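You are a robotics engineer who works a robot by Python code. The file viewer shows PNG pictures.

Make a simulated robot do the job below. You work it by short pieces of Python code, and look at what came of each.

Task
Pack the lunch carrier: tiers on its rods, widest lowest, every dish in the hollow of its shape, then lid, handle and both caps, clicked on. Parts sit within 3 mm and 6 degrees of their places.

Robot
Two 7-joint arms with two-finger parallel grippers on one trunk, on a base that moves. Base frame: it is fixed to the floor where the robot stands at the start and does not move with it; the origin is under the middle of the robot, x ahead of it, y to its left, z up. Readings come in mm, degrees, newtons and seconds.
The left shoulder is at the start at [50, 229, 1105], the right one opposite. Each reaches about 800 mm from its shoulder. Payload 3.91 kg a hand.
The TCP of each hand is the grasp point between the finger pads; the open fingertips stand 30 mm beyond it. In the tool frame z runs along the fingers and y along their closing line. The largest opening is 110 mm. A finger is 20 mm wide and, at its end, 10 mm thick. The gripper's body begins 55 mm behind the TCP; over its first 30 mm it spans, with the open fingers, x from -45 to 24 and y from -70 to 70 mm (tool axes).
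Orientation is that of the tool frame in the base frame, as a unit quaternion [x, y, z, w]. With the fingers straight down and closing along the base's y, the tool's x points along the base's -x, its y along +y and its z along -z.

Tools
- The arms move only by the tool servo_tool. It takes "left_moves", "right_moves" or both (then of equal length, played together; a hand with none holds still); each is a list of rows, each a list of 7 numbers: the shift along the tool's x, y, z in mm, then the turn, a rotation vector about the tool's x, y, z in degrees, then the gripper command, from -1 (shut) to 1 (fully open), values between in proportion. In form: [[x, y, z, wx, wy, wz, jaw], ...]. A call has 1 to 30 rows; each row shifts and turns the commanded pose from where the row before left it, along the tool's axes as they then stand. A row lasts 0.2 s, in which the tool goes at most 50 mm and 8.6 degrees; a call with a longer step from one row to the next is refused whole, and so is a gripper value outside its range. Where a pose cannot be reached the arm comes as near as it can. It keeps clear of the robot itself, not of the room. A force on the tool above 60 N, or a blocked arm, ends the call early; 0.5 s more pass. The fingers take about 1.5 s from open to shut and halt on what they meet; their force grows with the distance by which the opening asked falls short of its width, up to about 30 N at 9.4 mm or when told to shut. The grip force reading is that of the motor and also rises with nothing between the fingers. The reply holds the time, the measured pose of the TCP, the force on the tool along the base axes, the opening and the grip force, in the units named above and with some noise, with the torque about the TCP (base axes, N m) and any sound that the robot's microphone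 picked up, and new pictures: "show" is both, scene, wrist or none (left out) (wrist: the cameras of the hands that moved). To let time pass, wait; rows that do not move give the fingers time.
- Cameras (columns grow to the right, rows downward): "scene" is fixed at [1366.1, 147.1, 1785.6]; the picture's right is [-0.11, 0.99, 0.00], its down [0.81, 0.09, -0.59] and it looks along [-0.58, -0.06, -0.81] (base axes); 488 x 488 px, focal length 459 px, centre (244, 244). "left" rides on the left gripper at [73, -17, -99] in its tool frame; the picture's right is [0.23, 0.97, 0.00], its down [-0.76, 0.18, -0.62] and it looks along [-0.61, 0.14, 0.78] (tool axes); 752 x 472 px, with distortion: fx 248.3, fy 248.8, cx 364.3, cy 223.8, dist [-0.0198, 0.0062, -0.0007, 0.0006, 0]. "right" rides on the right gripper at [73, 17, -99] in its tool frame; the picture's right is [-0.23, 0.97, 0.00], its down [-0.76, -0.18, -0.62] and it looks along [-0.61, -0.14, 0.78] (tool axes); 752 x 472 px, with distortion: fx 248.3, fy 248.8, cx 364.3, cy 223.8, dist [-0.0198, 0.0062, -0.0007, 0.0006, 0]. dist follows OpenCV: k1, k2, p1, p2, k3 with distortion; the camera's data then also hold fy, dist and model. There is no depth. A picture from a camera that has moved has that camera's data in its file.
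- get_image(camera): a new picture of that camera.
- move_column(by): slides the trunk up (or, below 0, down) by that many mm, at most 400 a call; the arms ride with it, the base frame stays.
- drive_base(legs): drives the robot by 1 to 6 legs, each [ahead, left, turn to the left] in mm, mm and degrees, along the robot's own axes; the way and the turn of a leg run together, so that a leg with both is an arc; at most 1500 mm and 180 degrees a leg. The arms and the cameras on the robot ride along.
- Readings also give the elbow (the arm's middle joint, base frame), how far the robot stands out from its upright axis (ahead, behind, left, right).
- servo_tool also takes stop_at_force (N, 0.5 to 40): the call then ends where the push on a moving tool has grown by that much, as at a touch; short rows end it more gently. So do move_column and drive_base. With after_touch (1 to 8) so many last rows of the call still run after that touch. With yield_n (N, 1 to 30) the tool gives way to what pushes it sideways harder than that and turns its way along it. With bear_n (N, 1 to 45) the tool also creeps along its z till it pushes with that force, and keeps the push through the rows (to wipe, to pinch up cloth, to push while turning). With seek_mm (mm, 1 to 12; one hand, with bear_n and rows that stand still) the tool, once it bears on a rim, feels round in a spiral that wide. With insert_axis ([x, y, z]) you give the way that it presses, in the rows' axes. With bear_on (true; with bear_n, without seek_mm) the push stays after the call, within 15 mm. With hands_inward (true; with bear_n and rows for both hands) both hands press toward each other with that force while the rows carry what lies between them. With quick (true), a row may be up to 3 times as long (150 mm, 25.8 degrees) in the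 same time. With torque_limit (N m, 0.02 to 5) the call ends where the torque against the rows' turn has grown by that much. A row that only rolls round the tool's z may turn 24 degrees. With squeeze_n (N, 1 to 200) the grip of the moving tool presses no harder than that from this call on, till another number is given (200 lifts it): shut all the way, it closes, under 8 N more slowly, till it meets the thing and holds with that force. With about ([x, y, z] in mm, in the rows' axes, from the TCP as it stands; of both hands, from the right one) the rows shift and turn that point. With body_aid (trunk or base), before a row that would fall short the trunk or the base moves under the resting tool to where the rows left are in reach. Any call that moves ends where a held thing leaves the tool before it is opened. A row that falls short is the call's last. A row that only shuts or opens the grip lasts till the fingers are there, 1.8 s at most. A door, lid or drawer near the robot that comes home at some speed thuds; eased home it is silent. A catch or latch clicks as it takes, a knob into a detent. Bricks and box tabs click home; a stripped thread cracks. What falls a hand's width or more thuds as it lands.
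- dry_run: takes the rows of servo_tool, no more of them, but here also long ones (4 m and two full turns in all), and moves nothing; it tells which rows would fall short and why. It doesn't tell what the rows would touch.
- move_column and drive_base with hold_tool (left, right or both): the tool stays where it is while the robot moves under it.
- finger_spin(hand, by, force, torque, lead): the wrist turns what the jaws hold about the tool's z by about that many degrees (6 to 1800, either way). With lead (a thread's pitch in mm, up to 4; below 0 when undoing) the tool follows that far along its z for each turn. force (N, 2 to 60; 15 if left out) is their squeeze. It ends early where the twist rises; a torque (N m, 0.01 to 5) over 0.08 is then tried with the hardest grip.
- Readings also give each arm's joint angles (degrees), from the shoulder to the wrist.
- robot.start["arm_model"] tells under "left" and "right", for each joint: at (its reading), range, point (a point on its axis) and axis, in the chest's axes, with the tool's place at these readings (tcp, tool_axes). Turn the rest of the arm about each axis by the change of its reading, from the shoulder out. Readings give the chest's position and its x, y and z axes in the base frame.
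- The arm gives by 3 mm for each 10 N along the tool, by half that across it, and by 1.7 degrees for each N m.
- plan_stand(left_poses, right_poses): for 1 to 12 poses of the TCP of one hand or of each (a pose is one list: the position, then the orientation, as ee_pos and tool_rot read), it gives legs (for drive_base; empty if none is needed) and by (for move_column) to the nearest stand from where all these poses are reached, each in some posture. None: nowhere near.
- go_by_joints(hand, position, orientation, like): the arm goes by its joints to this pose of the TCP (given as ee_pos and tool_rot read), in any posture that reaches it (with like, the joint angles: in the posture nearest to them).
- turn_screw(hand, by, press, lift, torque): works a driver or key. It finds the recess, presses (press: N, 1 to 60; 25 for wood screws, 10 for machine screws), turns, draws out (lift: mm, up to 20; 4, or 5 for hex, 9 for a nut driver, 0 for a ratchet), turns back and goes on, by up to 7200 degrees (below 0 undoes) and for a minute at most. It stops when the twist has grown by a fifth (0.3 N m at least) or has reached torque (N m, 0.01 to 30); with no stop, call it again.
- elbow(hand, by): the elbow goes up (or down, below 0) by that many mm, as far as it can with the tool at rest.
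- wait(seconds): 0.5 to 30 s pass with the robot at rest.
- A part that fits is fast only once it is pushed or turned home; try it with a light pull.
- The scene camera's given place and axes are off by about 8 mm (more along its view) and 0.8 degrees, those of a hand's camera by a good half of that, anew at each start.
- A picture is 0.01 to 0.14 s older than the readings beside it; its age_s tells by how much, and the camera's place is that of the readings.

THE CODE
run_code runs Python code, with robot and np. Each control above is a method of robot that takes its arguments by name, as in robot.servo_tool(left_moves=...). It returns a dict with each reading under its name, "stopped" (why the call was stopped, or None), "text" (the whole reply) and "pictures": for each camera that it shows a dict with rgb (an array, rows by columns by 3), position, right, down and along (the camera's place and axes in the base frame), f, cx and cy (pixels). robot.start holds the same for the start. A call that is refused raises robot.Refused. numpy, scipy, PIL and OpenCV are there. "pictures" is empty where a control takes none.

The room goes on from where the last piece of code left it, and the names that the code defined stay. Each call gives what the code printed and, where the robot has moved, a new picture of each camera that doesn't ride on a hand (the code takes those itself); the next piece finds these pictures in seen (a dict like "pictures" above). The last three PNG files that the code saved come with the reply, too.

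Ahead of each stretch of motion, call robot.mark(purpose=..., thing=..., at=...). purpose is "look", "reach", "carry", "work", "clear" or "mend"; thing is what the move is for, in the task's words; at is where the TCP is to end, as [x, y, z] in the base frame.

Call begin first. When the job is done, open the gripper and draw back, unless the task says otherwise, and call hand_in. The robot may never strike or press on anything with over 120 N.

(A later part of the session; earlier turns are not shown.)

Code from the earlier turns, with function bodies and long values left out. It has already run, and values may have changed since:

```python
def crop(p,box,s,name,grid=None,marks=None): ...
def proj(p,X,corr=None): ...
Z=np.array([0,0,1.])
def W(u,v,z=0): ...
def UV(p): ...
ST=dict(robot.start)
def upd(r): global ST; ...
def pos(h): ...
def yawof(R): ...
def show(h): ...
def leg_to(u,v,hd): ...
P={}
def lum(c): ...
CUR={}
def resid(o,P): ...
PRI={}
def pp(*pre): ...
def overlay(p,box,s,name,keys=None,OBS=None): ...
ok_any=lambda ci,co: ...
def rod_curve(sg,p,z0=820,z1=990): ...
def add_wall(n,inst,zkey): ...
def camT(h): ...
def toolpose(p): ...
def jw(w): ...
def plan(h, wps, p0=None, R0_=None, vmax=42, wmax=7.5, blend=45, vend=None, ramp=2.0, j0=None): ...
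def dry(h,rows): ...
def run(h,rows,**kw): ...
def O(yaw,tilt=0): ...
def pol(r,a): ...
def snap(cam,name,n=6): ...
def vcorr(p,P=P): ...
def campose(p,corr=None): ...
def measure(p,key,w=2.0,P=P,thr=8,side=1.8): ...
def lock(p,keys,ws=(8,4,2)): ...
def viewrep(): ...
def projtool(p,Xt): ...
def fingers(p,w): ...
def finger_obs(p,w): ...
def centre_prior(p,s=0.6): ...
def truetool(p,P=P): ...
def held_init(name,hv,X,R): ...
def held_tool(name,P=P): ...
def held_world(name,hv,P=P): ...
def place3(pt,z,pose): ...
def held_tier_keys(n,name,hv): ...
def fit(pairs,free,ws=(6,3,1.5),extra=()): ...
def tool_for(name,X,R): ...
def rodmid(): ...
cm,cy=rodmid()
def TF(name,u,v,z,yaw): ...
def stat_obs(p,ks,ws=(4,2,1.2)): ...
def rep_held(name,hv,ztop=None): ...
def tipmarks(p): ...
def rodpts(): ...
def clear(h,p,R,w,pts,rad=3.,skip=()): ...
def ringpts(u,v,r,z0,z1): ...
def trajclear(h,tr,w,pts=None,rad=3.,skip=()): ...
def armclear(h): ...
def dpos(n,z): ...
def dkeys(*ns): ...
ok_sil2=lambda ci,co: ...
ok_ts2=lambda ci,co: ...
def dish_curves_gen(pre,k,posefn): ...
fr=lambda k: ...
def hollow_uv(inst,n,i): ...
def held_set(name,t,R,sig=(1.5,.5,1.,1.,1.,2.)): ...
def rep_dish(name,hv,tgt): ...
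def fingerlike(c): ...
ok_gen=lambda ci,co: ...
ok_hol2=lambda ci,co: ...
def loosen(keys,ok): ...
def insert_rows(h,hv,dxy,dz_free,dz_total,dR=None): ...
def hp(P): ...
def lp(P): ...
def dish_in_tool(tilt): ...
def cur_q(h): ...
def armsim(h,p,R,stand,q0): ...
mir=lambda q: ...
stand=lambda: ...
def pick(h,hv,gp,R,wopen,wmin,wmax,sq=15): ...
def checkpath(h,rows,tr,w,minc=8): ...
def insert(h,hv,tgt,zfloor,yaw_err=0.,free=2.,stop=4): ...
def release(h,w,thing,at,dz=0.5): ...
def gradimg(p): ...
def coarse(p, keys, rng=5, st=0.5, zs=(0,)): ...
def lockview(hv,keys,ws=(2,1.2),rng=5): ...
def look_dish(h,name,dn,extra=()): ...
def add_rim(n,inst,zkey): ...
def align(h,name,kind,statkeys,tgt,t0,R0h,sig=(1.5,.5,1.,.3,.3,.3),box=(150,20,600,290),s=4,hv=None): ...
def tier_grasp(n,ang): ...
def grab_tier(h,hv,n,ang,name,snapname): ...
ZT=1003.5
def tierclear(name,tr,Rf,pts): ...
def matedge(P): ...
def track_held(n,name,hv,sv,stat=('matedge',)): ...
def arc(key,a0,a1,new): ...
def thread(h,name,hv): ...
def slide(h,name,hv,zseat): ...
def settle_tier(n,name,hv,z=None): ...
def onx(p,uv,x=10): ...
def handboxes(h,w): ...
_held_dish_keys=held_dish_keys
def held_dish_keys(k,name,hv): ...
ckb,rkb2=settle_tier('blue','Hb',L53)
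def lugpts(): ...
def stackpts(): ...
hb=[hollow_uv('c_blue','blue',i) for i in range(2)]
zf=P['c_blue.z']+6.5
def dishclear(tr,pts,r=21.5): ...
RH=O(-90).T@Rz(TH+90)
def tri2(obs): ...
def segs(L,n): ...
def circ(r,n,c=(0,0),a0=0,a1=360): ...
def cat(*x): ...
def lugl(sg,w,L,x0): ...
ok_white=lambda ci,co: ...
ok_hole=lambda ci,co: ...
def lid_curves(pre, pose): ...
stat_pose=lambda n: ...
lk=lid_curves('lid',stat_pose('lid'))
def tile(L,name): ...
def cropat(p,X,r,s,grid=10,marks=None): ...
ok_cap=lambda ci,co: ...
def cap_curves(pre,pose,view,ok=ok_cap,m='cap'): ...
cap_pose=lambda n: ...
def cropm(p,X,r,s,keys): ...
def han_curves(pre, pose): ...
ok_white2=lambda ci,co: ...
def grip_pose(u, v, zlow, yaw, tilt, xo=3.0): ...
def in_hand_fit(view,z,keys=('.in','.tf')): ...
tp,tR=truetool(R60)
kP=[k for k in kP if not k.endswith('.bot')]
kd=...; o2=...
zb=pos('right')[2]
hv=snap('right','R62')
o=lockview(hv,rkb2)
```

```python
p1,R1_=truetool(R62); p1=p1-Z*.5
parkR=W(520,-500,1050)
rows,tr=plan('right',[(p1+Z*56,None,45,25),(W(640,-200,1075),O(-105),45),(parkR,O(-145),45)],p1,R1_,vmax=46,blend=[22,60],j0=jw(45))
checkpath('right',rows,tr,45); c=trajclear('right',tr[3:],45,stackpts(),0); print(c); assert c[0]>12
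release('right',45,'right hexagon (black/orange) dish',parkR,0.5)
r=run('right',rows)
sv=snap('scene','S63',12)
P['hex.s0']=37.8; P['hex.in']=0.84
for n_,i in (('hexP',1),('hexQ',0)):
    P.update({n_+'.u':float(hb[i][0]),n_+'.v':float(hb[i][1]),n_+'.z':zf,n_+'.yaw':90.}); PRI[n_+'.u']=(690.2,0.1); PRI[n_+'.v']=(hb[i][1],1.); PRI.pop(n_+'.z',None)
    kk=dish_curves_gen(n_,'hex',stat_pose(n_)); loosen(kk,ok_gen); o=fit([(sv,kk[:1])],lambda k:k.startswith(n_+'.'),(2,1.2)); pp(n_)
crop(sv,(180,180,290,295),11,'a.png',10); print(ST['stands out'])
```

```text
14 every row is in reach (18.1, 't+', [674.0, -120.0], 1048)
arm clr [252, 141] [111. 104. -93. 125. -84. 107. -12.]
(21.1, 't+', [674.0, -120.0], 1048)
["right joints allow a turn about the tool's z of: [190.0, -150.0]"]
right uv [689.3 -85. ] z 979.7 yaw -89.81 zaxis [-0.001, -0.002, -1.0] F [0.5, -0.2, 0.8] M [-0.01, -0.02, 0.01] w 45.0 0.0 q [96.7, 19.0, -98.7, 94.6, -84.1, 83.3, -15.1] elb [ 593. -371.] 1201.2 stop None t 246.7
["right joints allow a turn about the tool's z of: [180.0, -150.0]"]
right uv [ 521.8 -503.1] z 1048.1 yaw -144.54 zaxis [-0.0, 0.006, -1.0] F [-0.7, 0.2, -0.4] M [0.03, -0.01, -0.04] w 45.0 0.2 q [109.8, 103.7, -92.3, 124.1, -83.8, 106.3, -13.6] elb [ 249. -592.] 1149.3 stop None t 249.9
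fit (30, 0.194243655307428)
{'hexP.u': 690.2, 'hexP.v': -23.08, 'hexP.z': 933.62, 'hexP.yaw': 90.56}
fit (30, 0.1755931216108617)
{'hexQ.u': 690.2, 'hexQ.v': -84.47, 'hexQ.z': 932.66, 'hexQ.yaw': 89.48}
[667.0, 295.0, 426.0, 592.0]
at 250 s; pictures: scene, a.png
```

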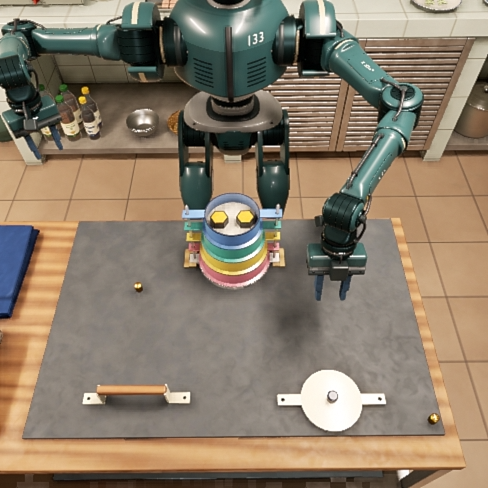

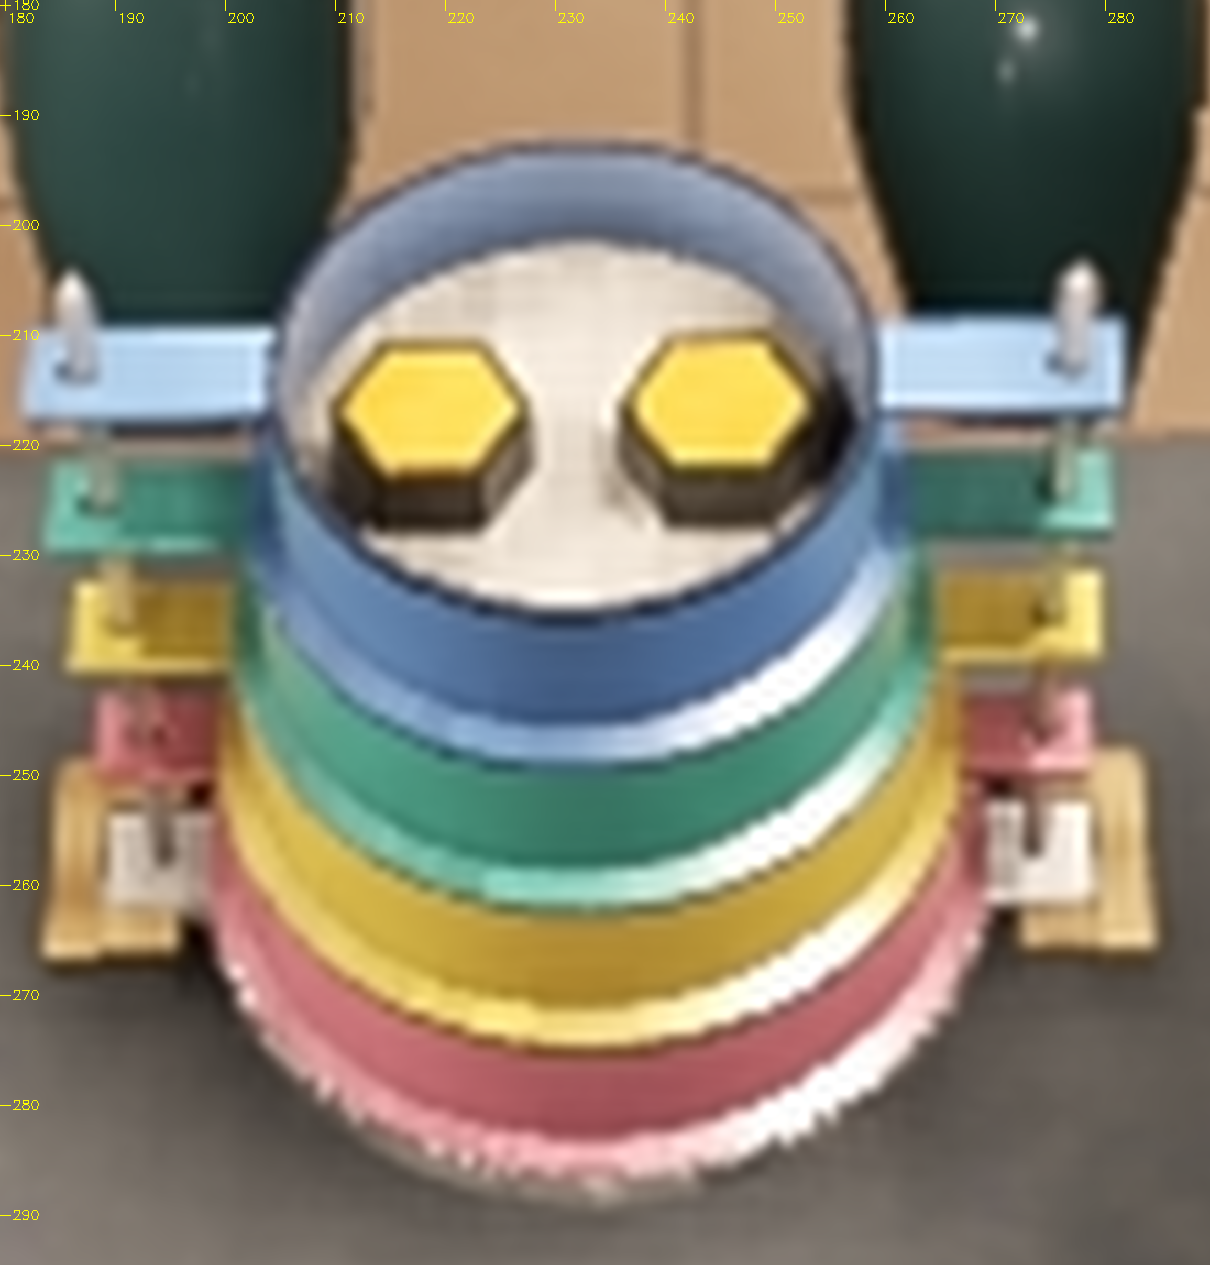

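```python
gpL,RL=grip_pose(P['lid.u'],P['lid.v'],P['lid.z']+4,0,15)
leg=leg_to(241,175,-55); print(leg)
robot.mark(purpose='reach',thing='lid',at=gpL.tolist())
r=upd(robot.drive_base(legs=[leg],hold_tool='left')); print(r['text']); show('left'); print(stand())
```

```text
[-109.52365933640758, 214.30919509134938, -55.4]
t: 258.4
left_ee_pos: [861.6, 247.5, 964.7]
left_tool_rot: [-0.052, 0.99, 0.006, 0.129]
left_ft_force: [0.8, -0.2, -0.4]
left_moment: [-0.01, -0.02, -0.02]
left_grip_width: 40.1
left_gripper_force: 0.0
left_joint angles: [93.9, 91.6, -98.6, 108.7, 74.1, -81.4, 74.2]
left_elbow: [676.1, 509.6, 1170.3]
right_ee_pos: [67.2, -297.4, 1048.6]
right_tool_rot: [0.992, -0.123, 0.002, -0.001]
right_ft_force: [-0.4, 0.3, -0.4]
right_moment: [-0.01, 0.01, 0.01]
right_grip_width: 45.0
right_gripper_force: 0.0
right_joint angles: [109.5, 103.7, -92.8, 124.3, -84.3, 105.7, -13.6]
right_elbow: [-177.5, -145.6, 1151.1]
trunk travel left (down, up): [-392.0, 111.0]
robot x, y, heading: [226.3, 201.8, -49.0]
stands out: [432.0, 295.0, 595.0, 592.0]
chest position: [226.8, 202.6, 1172.9]
chest axes: [[0.6529, -0.7575, 0.0001], [0.7575, 0.6529, 0.0002], [-0.0002, 0.0, 1.0]]
left uv [885.6 139.1] z 964.7 yaw -1.1 zaxis [0.255, 0.025, -0.967] F [0.8, -0.2, -0.4] M [-0.01, -0.02, -0.02] w 40.1 0.0 q [93.9, 91.6, -98.6, 108.7, 74.1, -81.4, 74.2] elb [734. 422.] 1170.3 stop None t 258.4
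(np.float64(250.10254270005265), np.float64(173.01363569085626), np.float64(-56.34148243681889), 1172.9)
at 258 s; pictures: scene
```

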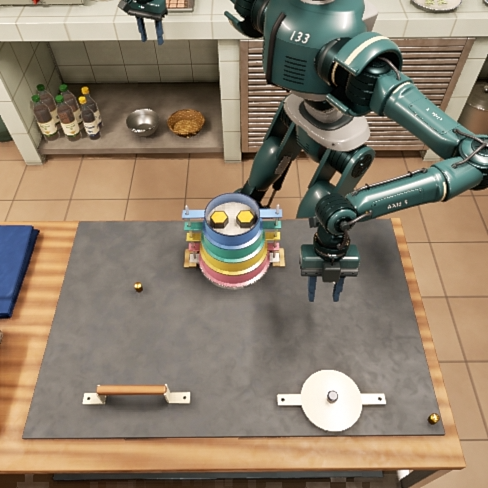

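```python
pre=gpL+Z*42-W(6,0)
rows,tr=plan('left',[(pre+W(-14,0,30),RL,40),(pre,RL,40,24)],vmax=44,blend=14)
checkpath('left',rows,tr,40); rows2,_=plan('left',[(gpL,RL,40)],pre,RL,vmax=20); print(dry('left',rows+rows2))
r=run('left',rows)
hv=snap('left','L64'); o=lockview(hv,lk); print([(x['key'],len(x['idx']),(resid(x,P).mean()*.35).round(2)) for x in o]); overlay(hv,(100,40,650,300),3.3,'a.png',lk,o)
```

```text
8 every row is in reach (105.6, 'cam', [894.0, 140.0], 962)
arm clr [239, 189] [  81.   72. -103.   56.   88.  -60.   44.]
every row is in reach
["left joints allow a turn about the tool's z of: [210.0, -120.0]"]
left uv [1053.2  157. ] z 874.1 yaw -0.05 zaxis [0.254, 0.032, -0.967] F [-0.8, 0.0, -0.4] M [0.0, -0.02, 0.0] w 40.1 0.0 q [79.5, 71.5, -99.8, 55.7, 87.8, -60.7, 43.8] elb [771. 325.] 1147.6 stop None t 260.4
L64 cam off [ 74.58 -17.39 -97.88] [-0.04 -0.05  0.1 ]
fit (128, 0.12597850657544912)
coarse [-1.  0.  1.] tool [1053.51  156.67] 873.24 -0.08 sd [np.float64(0.16), np.float64(0.15), np.float64(0.08)]
[('lid.disc', 52, np.float64(-0.0)), ('lid.lug1', 26, np.float64(0.0)), ('lid.lug-1', 26, np.float64(0.01)), ('lid.hole1', 12, np.float64(-0.07)), ('lid.hole-1', 12, np.float64(-0.17))]
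at 260 s; pictures: scene, a.png
```

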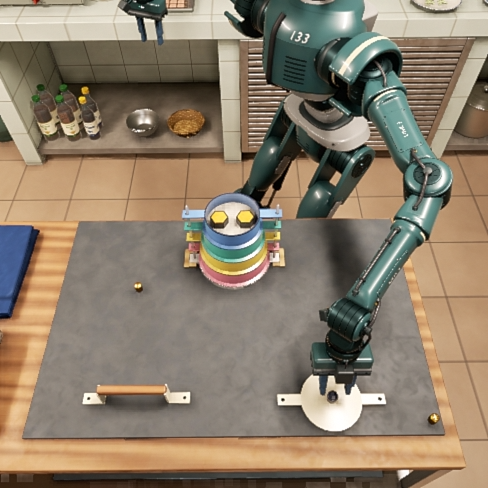

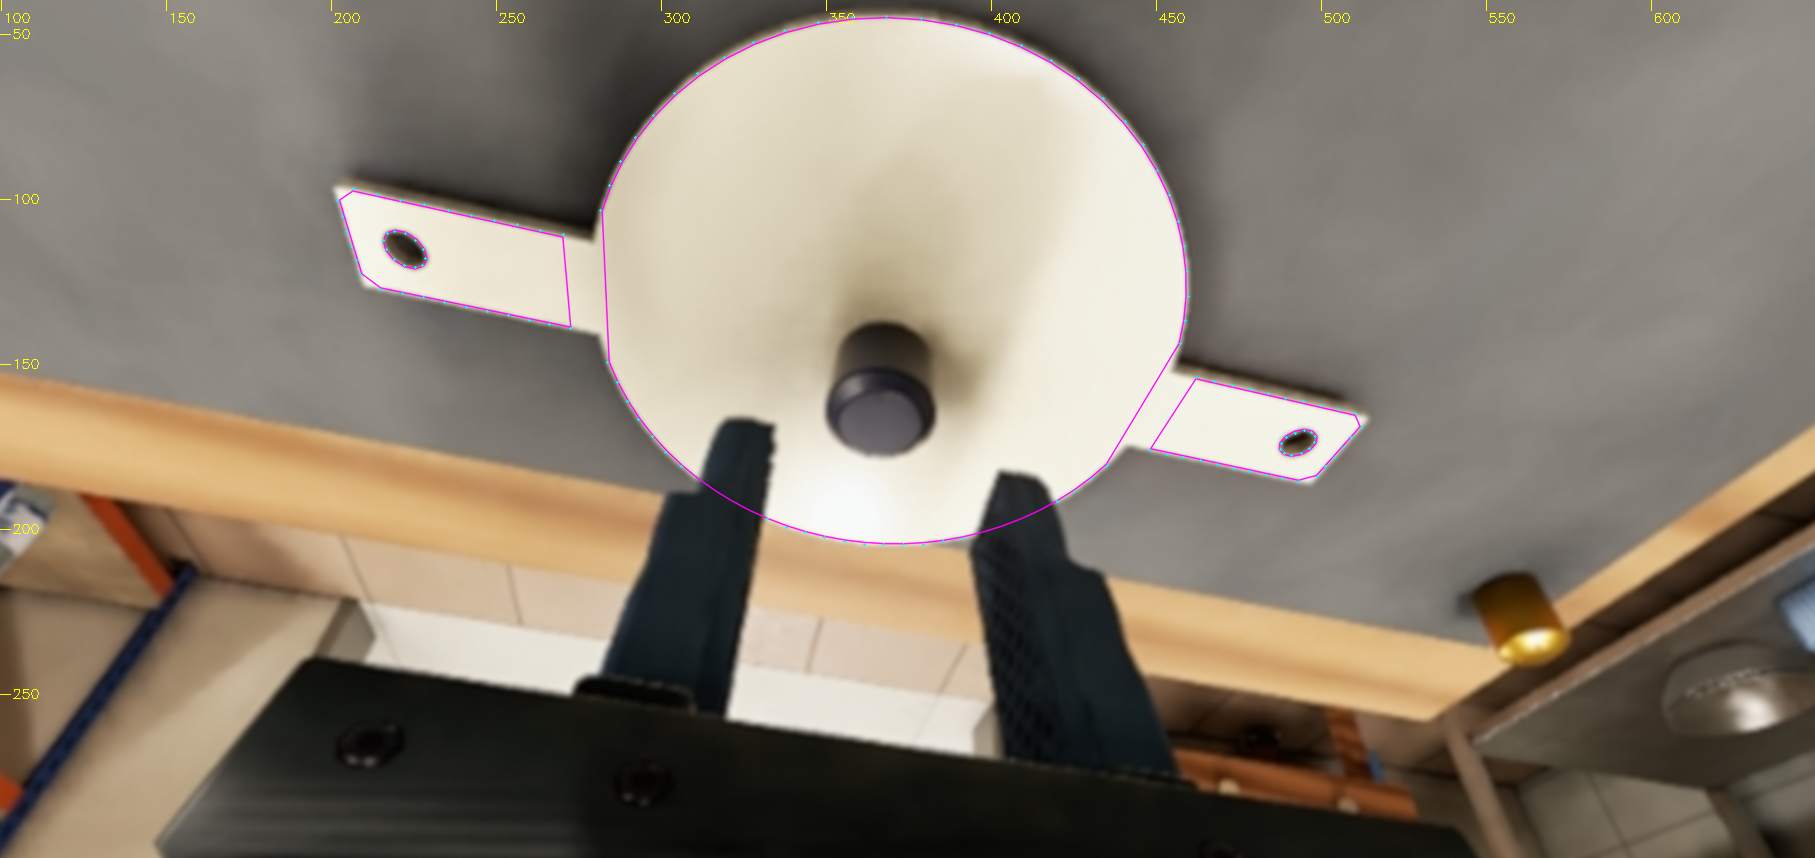

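```python
tp,tR=truetool(L64)
rows,tr=plan('left',[(gpL+Z*20-W(1,0),RL,33),(gpL,RL,33)],tp,tR,vmax=18,blend=8)
r=run('left',rows+[[0,0,0,0,0,0,-1],[0,0,0,0,0,0,-1]],squeeze_n=200); assert not r['stopped'] and 17<ST['left_grip_width']<25
hv=snap('left','L65'); o=lockview(hv,lk)
held_init('Hl',hv,*stat_pose('lid')(P))
def lid_held(hv): return lid_curves(f"Hl@{hv['vid']}",lambda P:held_world('Hl',hv,P))
ks=lid_held(hv); o=fit([(hv,ks)],lambda k:k.startswith('Hl.'),(2,1.2)); print(held_tool('Hl')[0],[round(P[f'Hl.q{i}'],2) for i in range(6)])
overlay(hv,(100,20,650,300),3.3,'c.png',ks,o)
tp,tR=truetool(hv); ly=cy+180
wps=[(*TF('Hl',1060,155,850,P['lid.yaw']),None,22),(*TF('Hl',930,85,1030,ly),None),(*TF('Hl',*cm,1040,ly),None,40),(*TF('Hl',*cm,ZT+10,ly),None,18)]
rows,tr=plan('left',wps,tp,tR,vmax=40,blend=[25,60,22]); checkpath('left',rows,tr,22)
t_,Rh=held_tool('Hl'); print([(UV(p_+R_@t_).round(0).tolist(),round((p_+R_@t_)[2])) for p_,R_ in tr[-9:]])
```

```text
["left joints allow a turn about the tool's z of: [210.0, -130.0]"]
left uv [1057.5  157.8] z 834.6 yaw 0.54 zaxis [0.254, 0.035, -0.967] F [-0.7, -0.9, 0.7] M [0.0, 0.01, -0.03] w 23.2 30.5 q [74.9, 67.2, -102.4, 48.7, 92.9, -54.8, 41.5] elb [773. 304.] 1133.3 stop None t 262.5
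L65 cam off [ 73.78 -17.86 -98.33] [0.11 0.1  0.01]
fit (125, 0.13886353345571353)
coarse [-1.  1.  0.] tool [1058.3   156.43] 834.44 0.38 sd [np.float64(0.13), np.float64(0.12), np.float64(0.05)]
fit (125, 0.1342066525179586)
[ 4.31  0.03 36.78] [0.02, -0.02, -0.02, -0.03, 0.11, -0.04]
19 every row is in reach (75.5, 't+', [739.0, -22.0], 1074)
arm clr [210, 184] [ 101.   51.  -92.  116.   86. -101.  120.]
[([877.0, 54.0], 1032), ([844.0, 35.0], 1034), ([811.0, 16.0], 1035), ([778.0, -3.0], 1036), ([744.0, -22.0], 1038), ([711.0, -41.0], 1039), ([691.0, -52.0], 1030), ([691.0, -53.0], 1018), ([691.0, -53.0], 1013)]
at 263 s; pictures: scene, c.png
```

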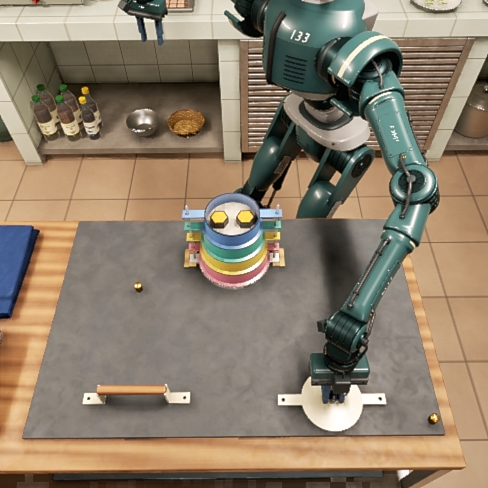

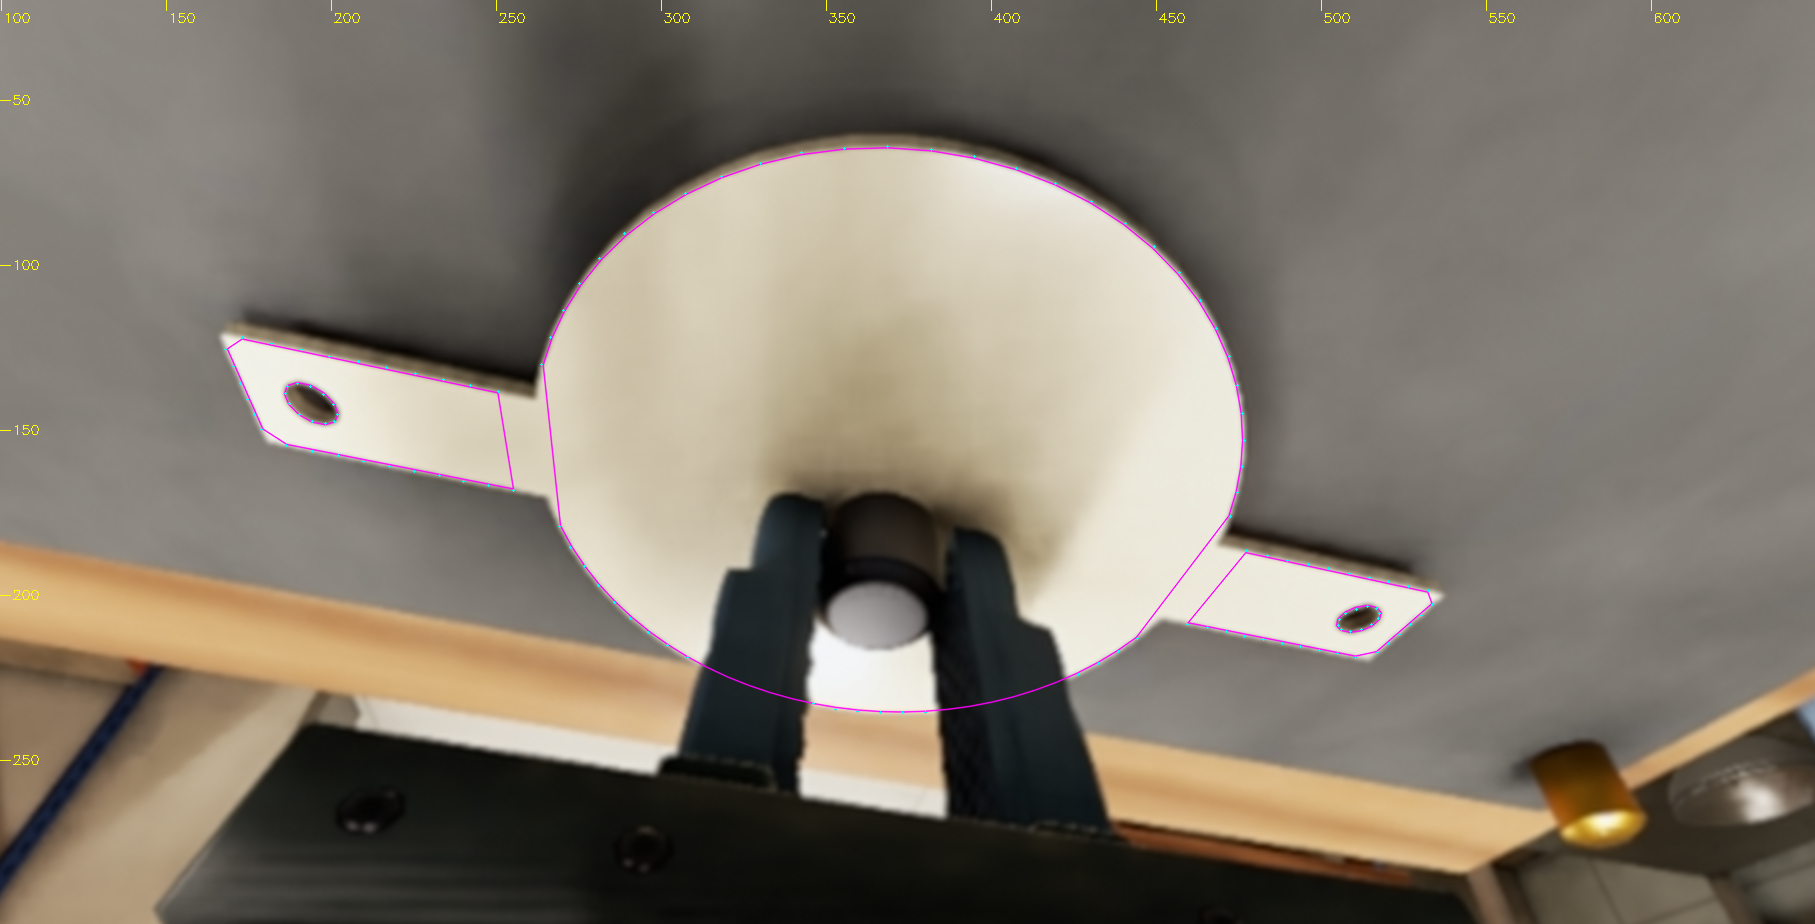

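```python
rows,tr=plan('left',wps,tp,tR,vmax=36,blend=[28,60,26],ramp=2.5); checkpath('left',rows,tr,22)
robot.mark(purpose='carry',thing='lid',at=TF('Hl',*cm,979,ly)[0].tolist())
r=run('left',rows)
hv=snap('left','L66'); sv=snap('scene','S66',10)
def lug_static(inst,n):
    ks=[]
    for sg in (1,-1):
        CUR[f'{inst}.L{sg}']=(lambda P,sg=sg:place3(lugl(sg,P['lugw']/2,P['luge'],68),P['ztop'],stat_pose(inst)(P)),ok_lug2); ks.append(f'{inst}.L{sg}')
    return ks
ok_lug2=lambda ci,co:(lum(ci)>140)&(ci[:,2]>ci[:,0]+10)&(np.abs(ci-co).max(1)>25)
lbk=lug_static('c_blue','blue')
def track_lid(hv,sv,stat):
    ks=lid_held(hv); m=centre_prior(hv,1.2)
    for i in range(3): P[f"{hv['vid']}.d{i}"]=m[i]
    fit([(hv,ks)],lambda k:k.startswith('Hl.'),(5,3,1.5))
    o=fit([(hv,ks+list(stat)),(sv,ks[1:])],lambda k:k.startswith((hv['vid']+'.d','Hl.')),(3,2,1.2)); rep_held('Hl',hv,0); tp,tR=truetool(hv)
    print('tool',UV(tp),tp[2].round(2),round(yawof(tR),2),[round(P[f'Hl.q{i}'],2) for i in range(6)],[(x['p']['vid'],x['key'][-5:],len(x['idx']),float((resid(x,P).mean()*.35).round(2))) for x in o])
    overlay(sv,(165,170,300,260),12,'b.png',ks[1:],o); overlay(hv,(100,0,650,300),3.3,'a.png',ks+list(stat),o); return o
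o=track_lid(hv,sv,['matedge']+lbk)
```

```text
20 every row is in reach (75.6, 't+', [732.0, -26.0], 1075)
arm clr [211, 184] [ 101.   51.  -92.  116.   86. -101.  120.]
["left joints allow a turn about the tool's z of: [290.0, -50.0]"]
left uv [682.8 -50.2] z 1047.1 yaw -0.16 zaxis [0.256, 0.031, -0.966] F [-0.8, 0.3, -1.1] M [-0.02, 0.04, 0.01] w 23.2 30.1 q [101.9, 51.5, -93.1, 116.6, 86.3, -100.0, 119.9] elb [772. 216.] 1217.2 stop None t 266.8
L66 cam off [ 74.7  -16.96 -97.19] [ 0.05 -0.15 -0.08]
fit (117, 0.09084077808638173)
fit (208, 0.11571589453204666)
held [688.89 -49.14] 1009.65 axis [-0.0027, 0.0003, 1.0] yaw 89.3983852217182
  hole [689.98  54.85] 1009.6 off [-0.95  3.62]
  hole [ 687.8  -153.14] 1009.7 off [-2.36  3.13]
tool [683.53 -49.12] 1046.3 -0.12 [0.08, -0.03, -0.03, -0.03, 0.16, -0.04] [('L66', '.disc', 40, 0.02), ('L66', '.lug1', 26, -0.02), ('L66', 'lug-1', 26, 0.01), ('L66', 'hole1', 12, -0.12), ('L66', 'ole-1', 12, -0.24), ('L66', 'ue.L1', 13, 0.05), ('L66', 'e.L-1', 5, 0.32), ('S66', '.lug1', 24, -0.07), ('S66', 'lug-1', 26, -0.08), ('S66', 'hole1', 12, 0.06), ('S66', 'ole-1', 12, 0.08)]
at 267 s; pictures: scene, b.png, a.png
```

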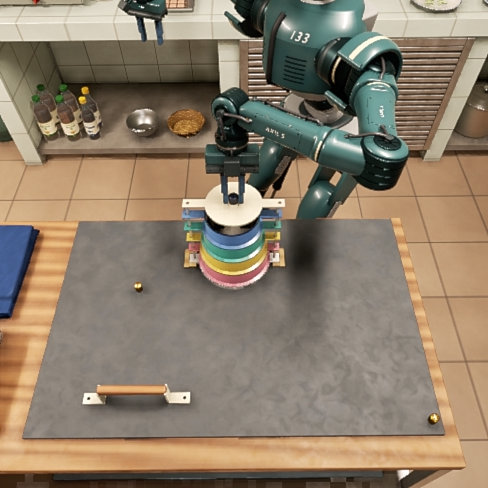

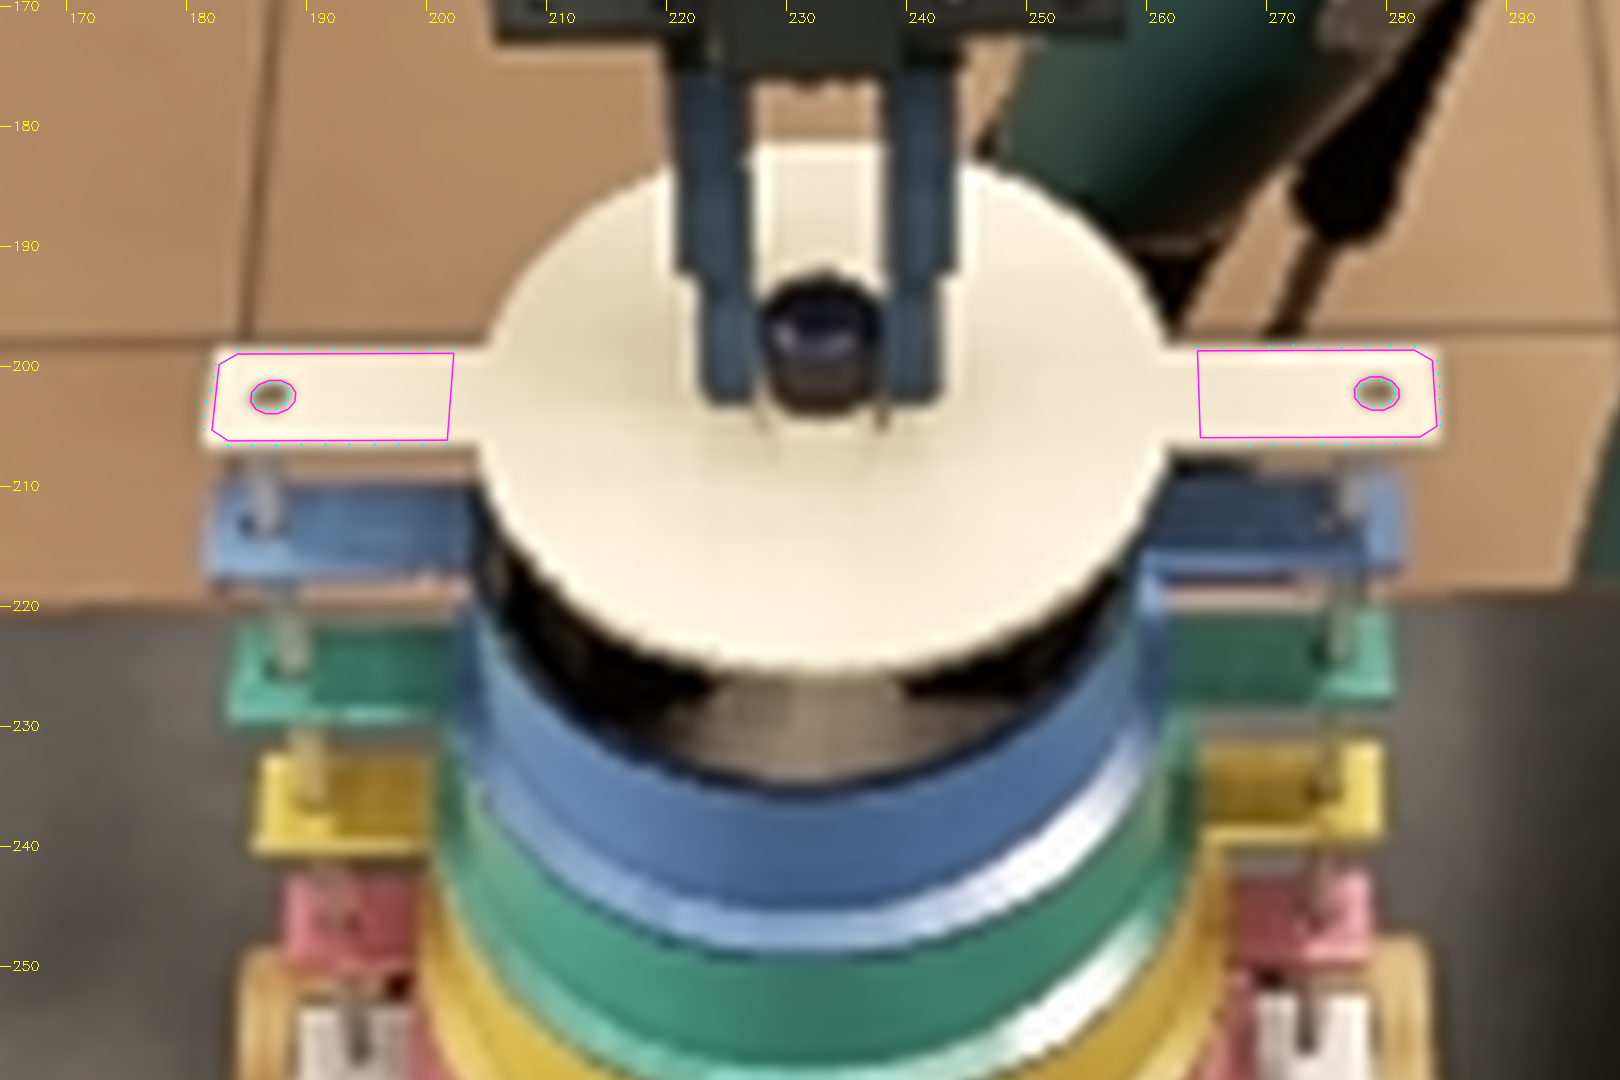

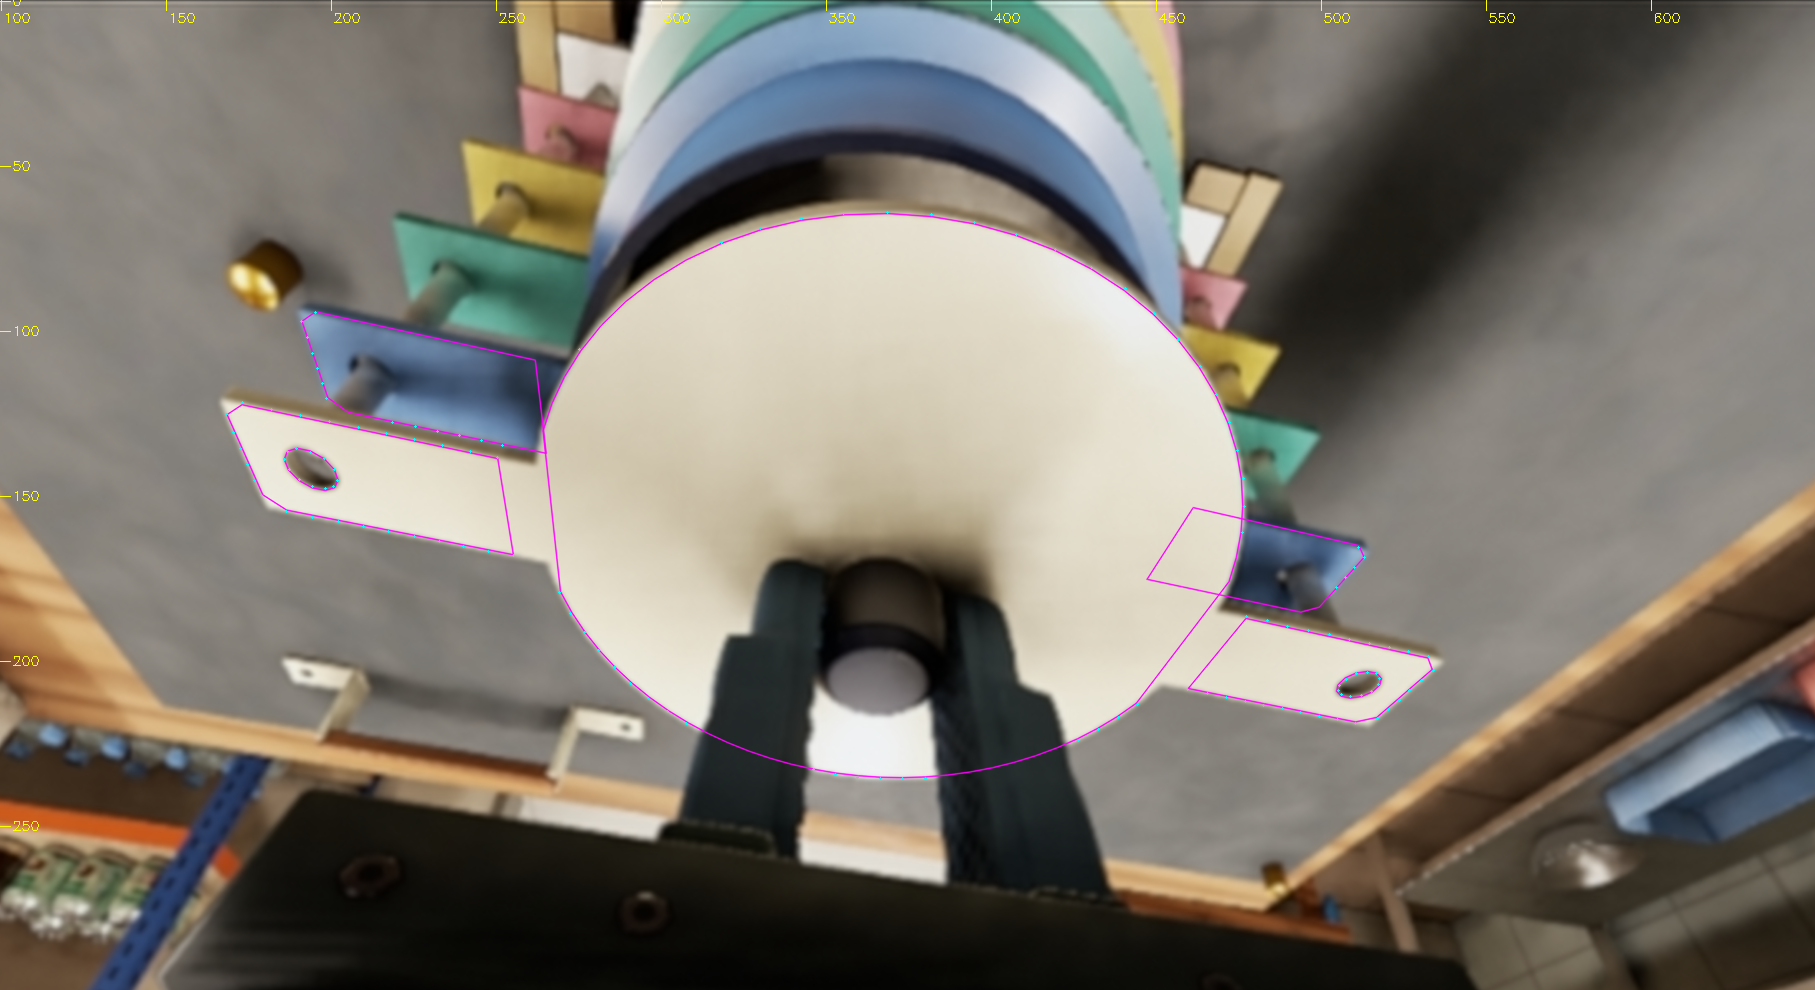

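```python
tp,tR=truetool(L66); pT,RT=TF('Hl',690.4,-52.8,1009.6,ly)
rows,_=plan('left',[(pT,RT,None)],tp,tR,vmax=4,ramp=1); rows+=[[0,0,0,0,0,0,-1]]
rows2,_=plan('left',[(pT-Z*21,RT,None)],pT,RT,vmax=5,ramp=0)
r=run('left',rows+rows2,stop_at_force=4)
hv=snap('left','L67'); sv=snap('scene','S67',10); o=track_lid(hv,sv,lbk)
```

```text
["left joints allow a turn about the tool's z of: [290.0, -50.0]"]
left uv [682.9 -53.1] z 1028.4 yaw 0.43 zaxis [0.258, 0.035, -0.966] F [-0.7, -0.5, -0.7] M [-0.01, 0.0, -0.02] w 23.2 30.4 q [99.5, 51.0, -94.1, 116.2, 83.9, -98.2, 120.8] elb [775. 212.] 1206.7 stop None t 269.1
L67 cam off [ 74.54 -18.15 -97.38] [ 0.17 -0.05 -0.03]
fit (110, 0.131864449920472)
fit (164, 0.1549118332378148)
held [690.24 -53.62] 989.68 axis [-0.0042, 0.0007, 1.0] yaw 89.96056213378618
  hole [690.31  50.38] 989.6 off [-0.62 -0.85]
  hole [ 690.16 -157.62] 989.8 off [ 0.01 -1.35]
tool [684.82 -53.61] 1026.36 0.42 [0.06, -0.02, 0.02, -0.07, 0.11, -0.06] [('L67', '.disc', 43, 0.0), ('L67', '.lug1', 23, -0.01), ('L67', 'lug-1', 24, -0.03), ('L67', 'hole1', 9, -0.41), ('L67', 'ole-1', 9, -0.45), ('S67', '.lug1', 17, -0.06), ('S67', 'lug-1', 20, -0.05), ('S67', 'hole1', 11, -0.01), ('S67', 'ole-1', 8, 0.0)]
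at 269 s; pictures: scene, b.png, a.png
```

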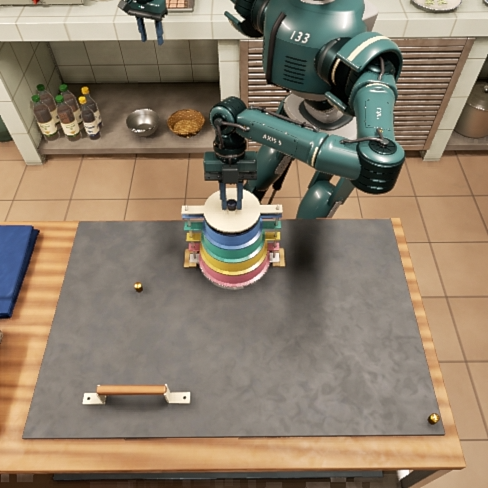

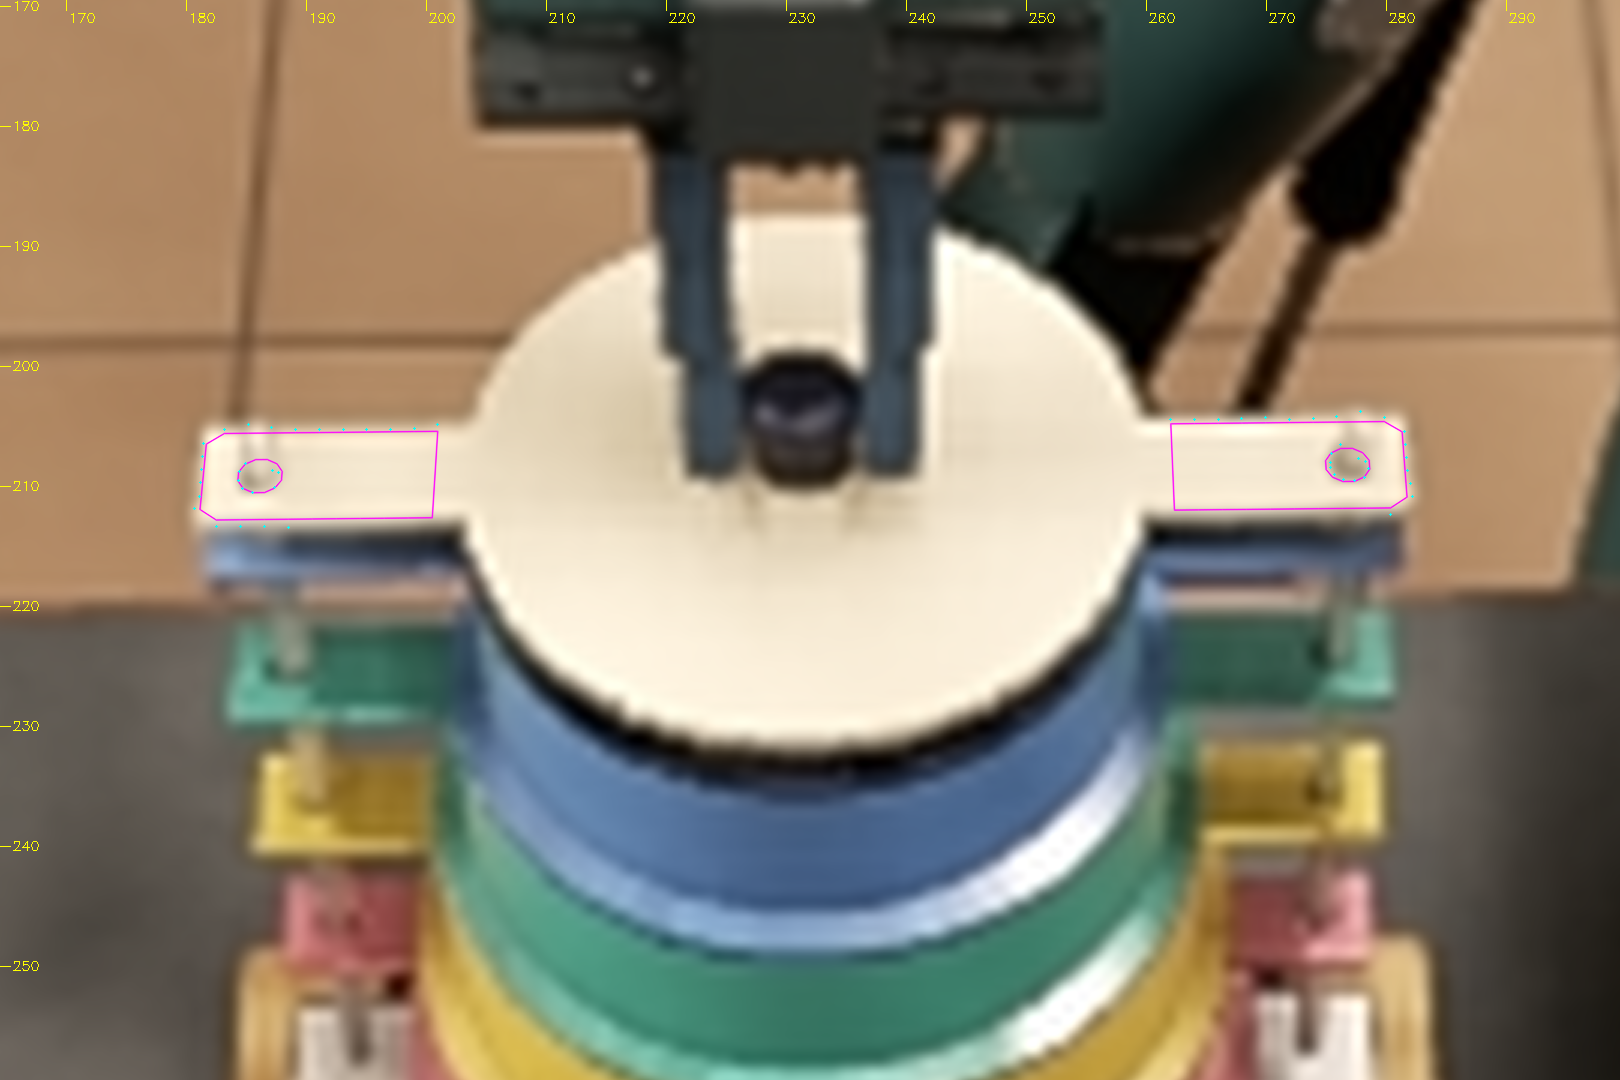

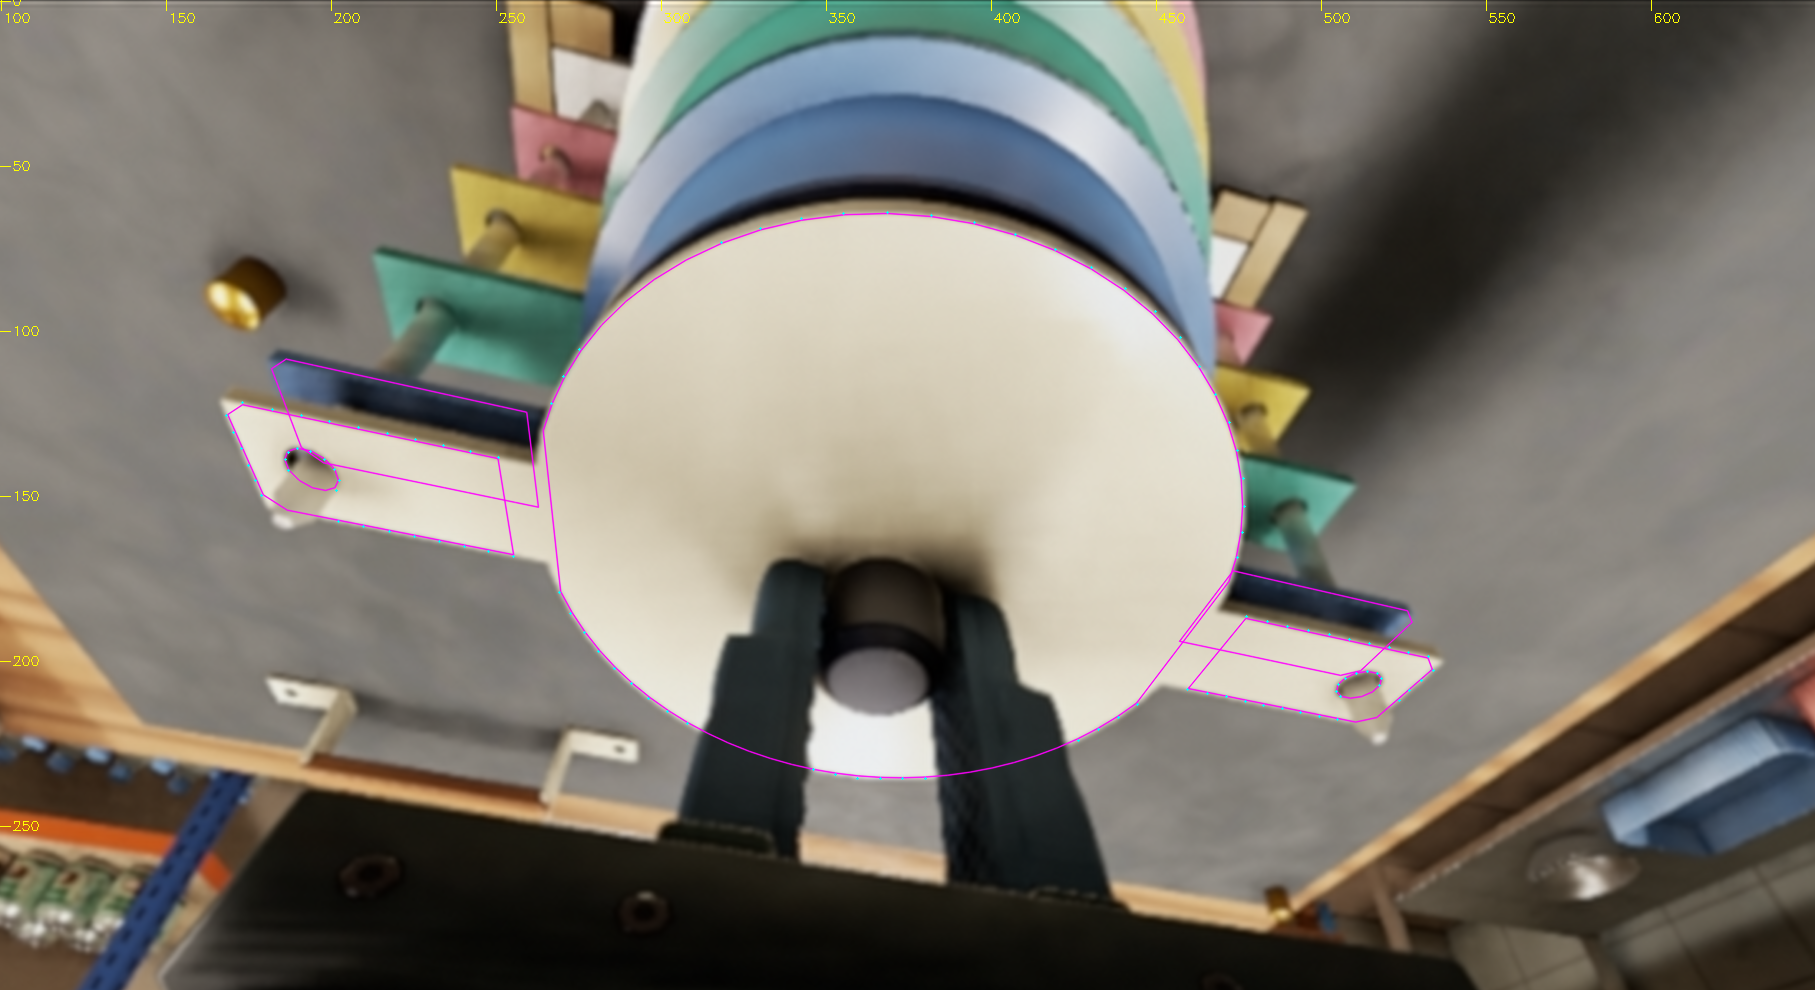

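```python
tp,tR=truetool(L67); pT,RT=TF('Hl',690.2,-53.1,985.5,89.9); 
rows,_=plan('left',[(pT,RT,None),(pT-Z*11,RT,None)],tp,tR,vmax=3.5,ramp=0,blend=0)
r=run('left',rows,stop_at_force=8)
hv=snap('left','L68'); sv=snap('scene','S68',10)
ok_lugg=lambda ci,co:(ci[:,1]>ci[:,0]+25)&(np.abs(ci-co).max(1)>25)&(lum(ci)>100)
lgk=lug_static('c_green','green'); loosen(lgk,ok_lugg)
o=track_lid(hv,sv,lgk)
```

```text
["left joints allow a turn about the tool's z of: [290.0, -50.0]", "stopped in row 5 (left hand): the force on the tool changed by as much as was asked; the commanded pose now lies on the row's line, as far along as the tool got"]
left uv [684.9 -53.3] z 1017.3 yaw 0.41 zaxis [0.258, 0.033, -0.966] F [0.1, 0.6, 0.7] M [0.06, 0.02, 0.05] w 23.2 29.7 q [98.2, 51.3, -94.5, 116.6, 82.5, -97.3, 121.1] elb [772. 212.] 1199.9 stop stopped in row 5 (left hand): the force on the tool changed by as much as was asked; the commanded pose now lies on the row's line, as far along as the tool got t 270.8
L68 cam off [ 74.84 -16.73 -98.56] [-0.06 -0.06 -0.14]
fit (113, 0.13073177259151228)
fit (202, 0.1960552921193481)
held [690.17 -52.54] 979.25 axis [-0.001, 0.0006, 1.0] yaw 90.1354197082567
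  hole [689.92  51.46] 979.2 off [-1.01  0.23]
  hole [ 690.41 -156.54] 979.3 off [ 0.25 -0.27]
tool [684.79 -52.59] 1015.97 0.63 [0.1, 0.0, 0.04, -0.06, 0.28, -0.02] [('L68', '.disc', 45, -0.0), ('L68', '.lug1', 24, -0.05), ('L68', 'lug-1', 25, -0.05), ('L68', 'hole1', 9, -0.44), ('L68', 'ole-1', 9, -0.52), ('L68', 'en.L1', 17, -0.11), ('L68', 'n.L-1', 12, 0.17), ('S68', '.lug1', 18, 0.03), ('S68', 'lug-1', 23, -0.03), ('S68', 'hole1', 11, -0.11), ('S68', 'ole-1', 9, 0.05)]
at 271 s; pictures: scene, b.png, a.png
```

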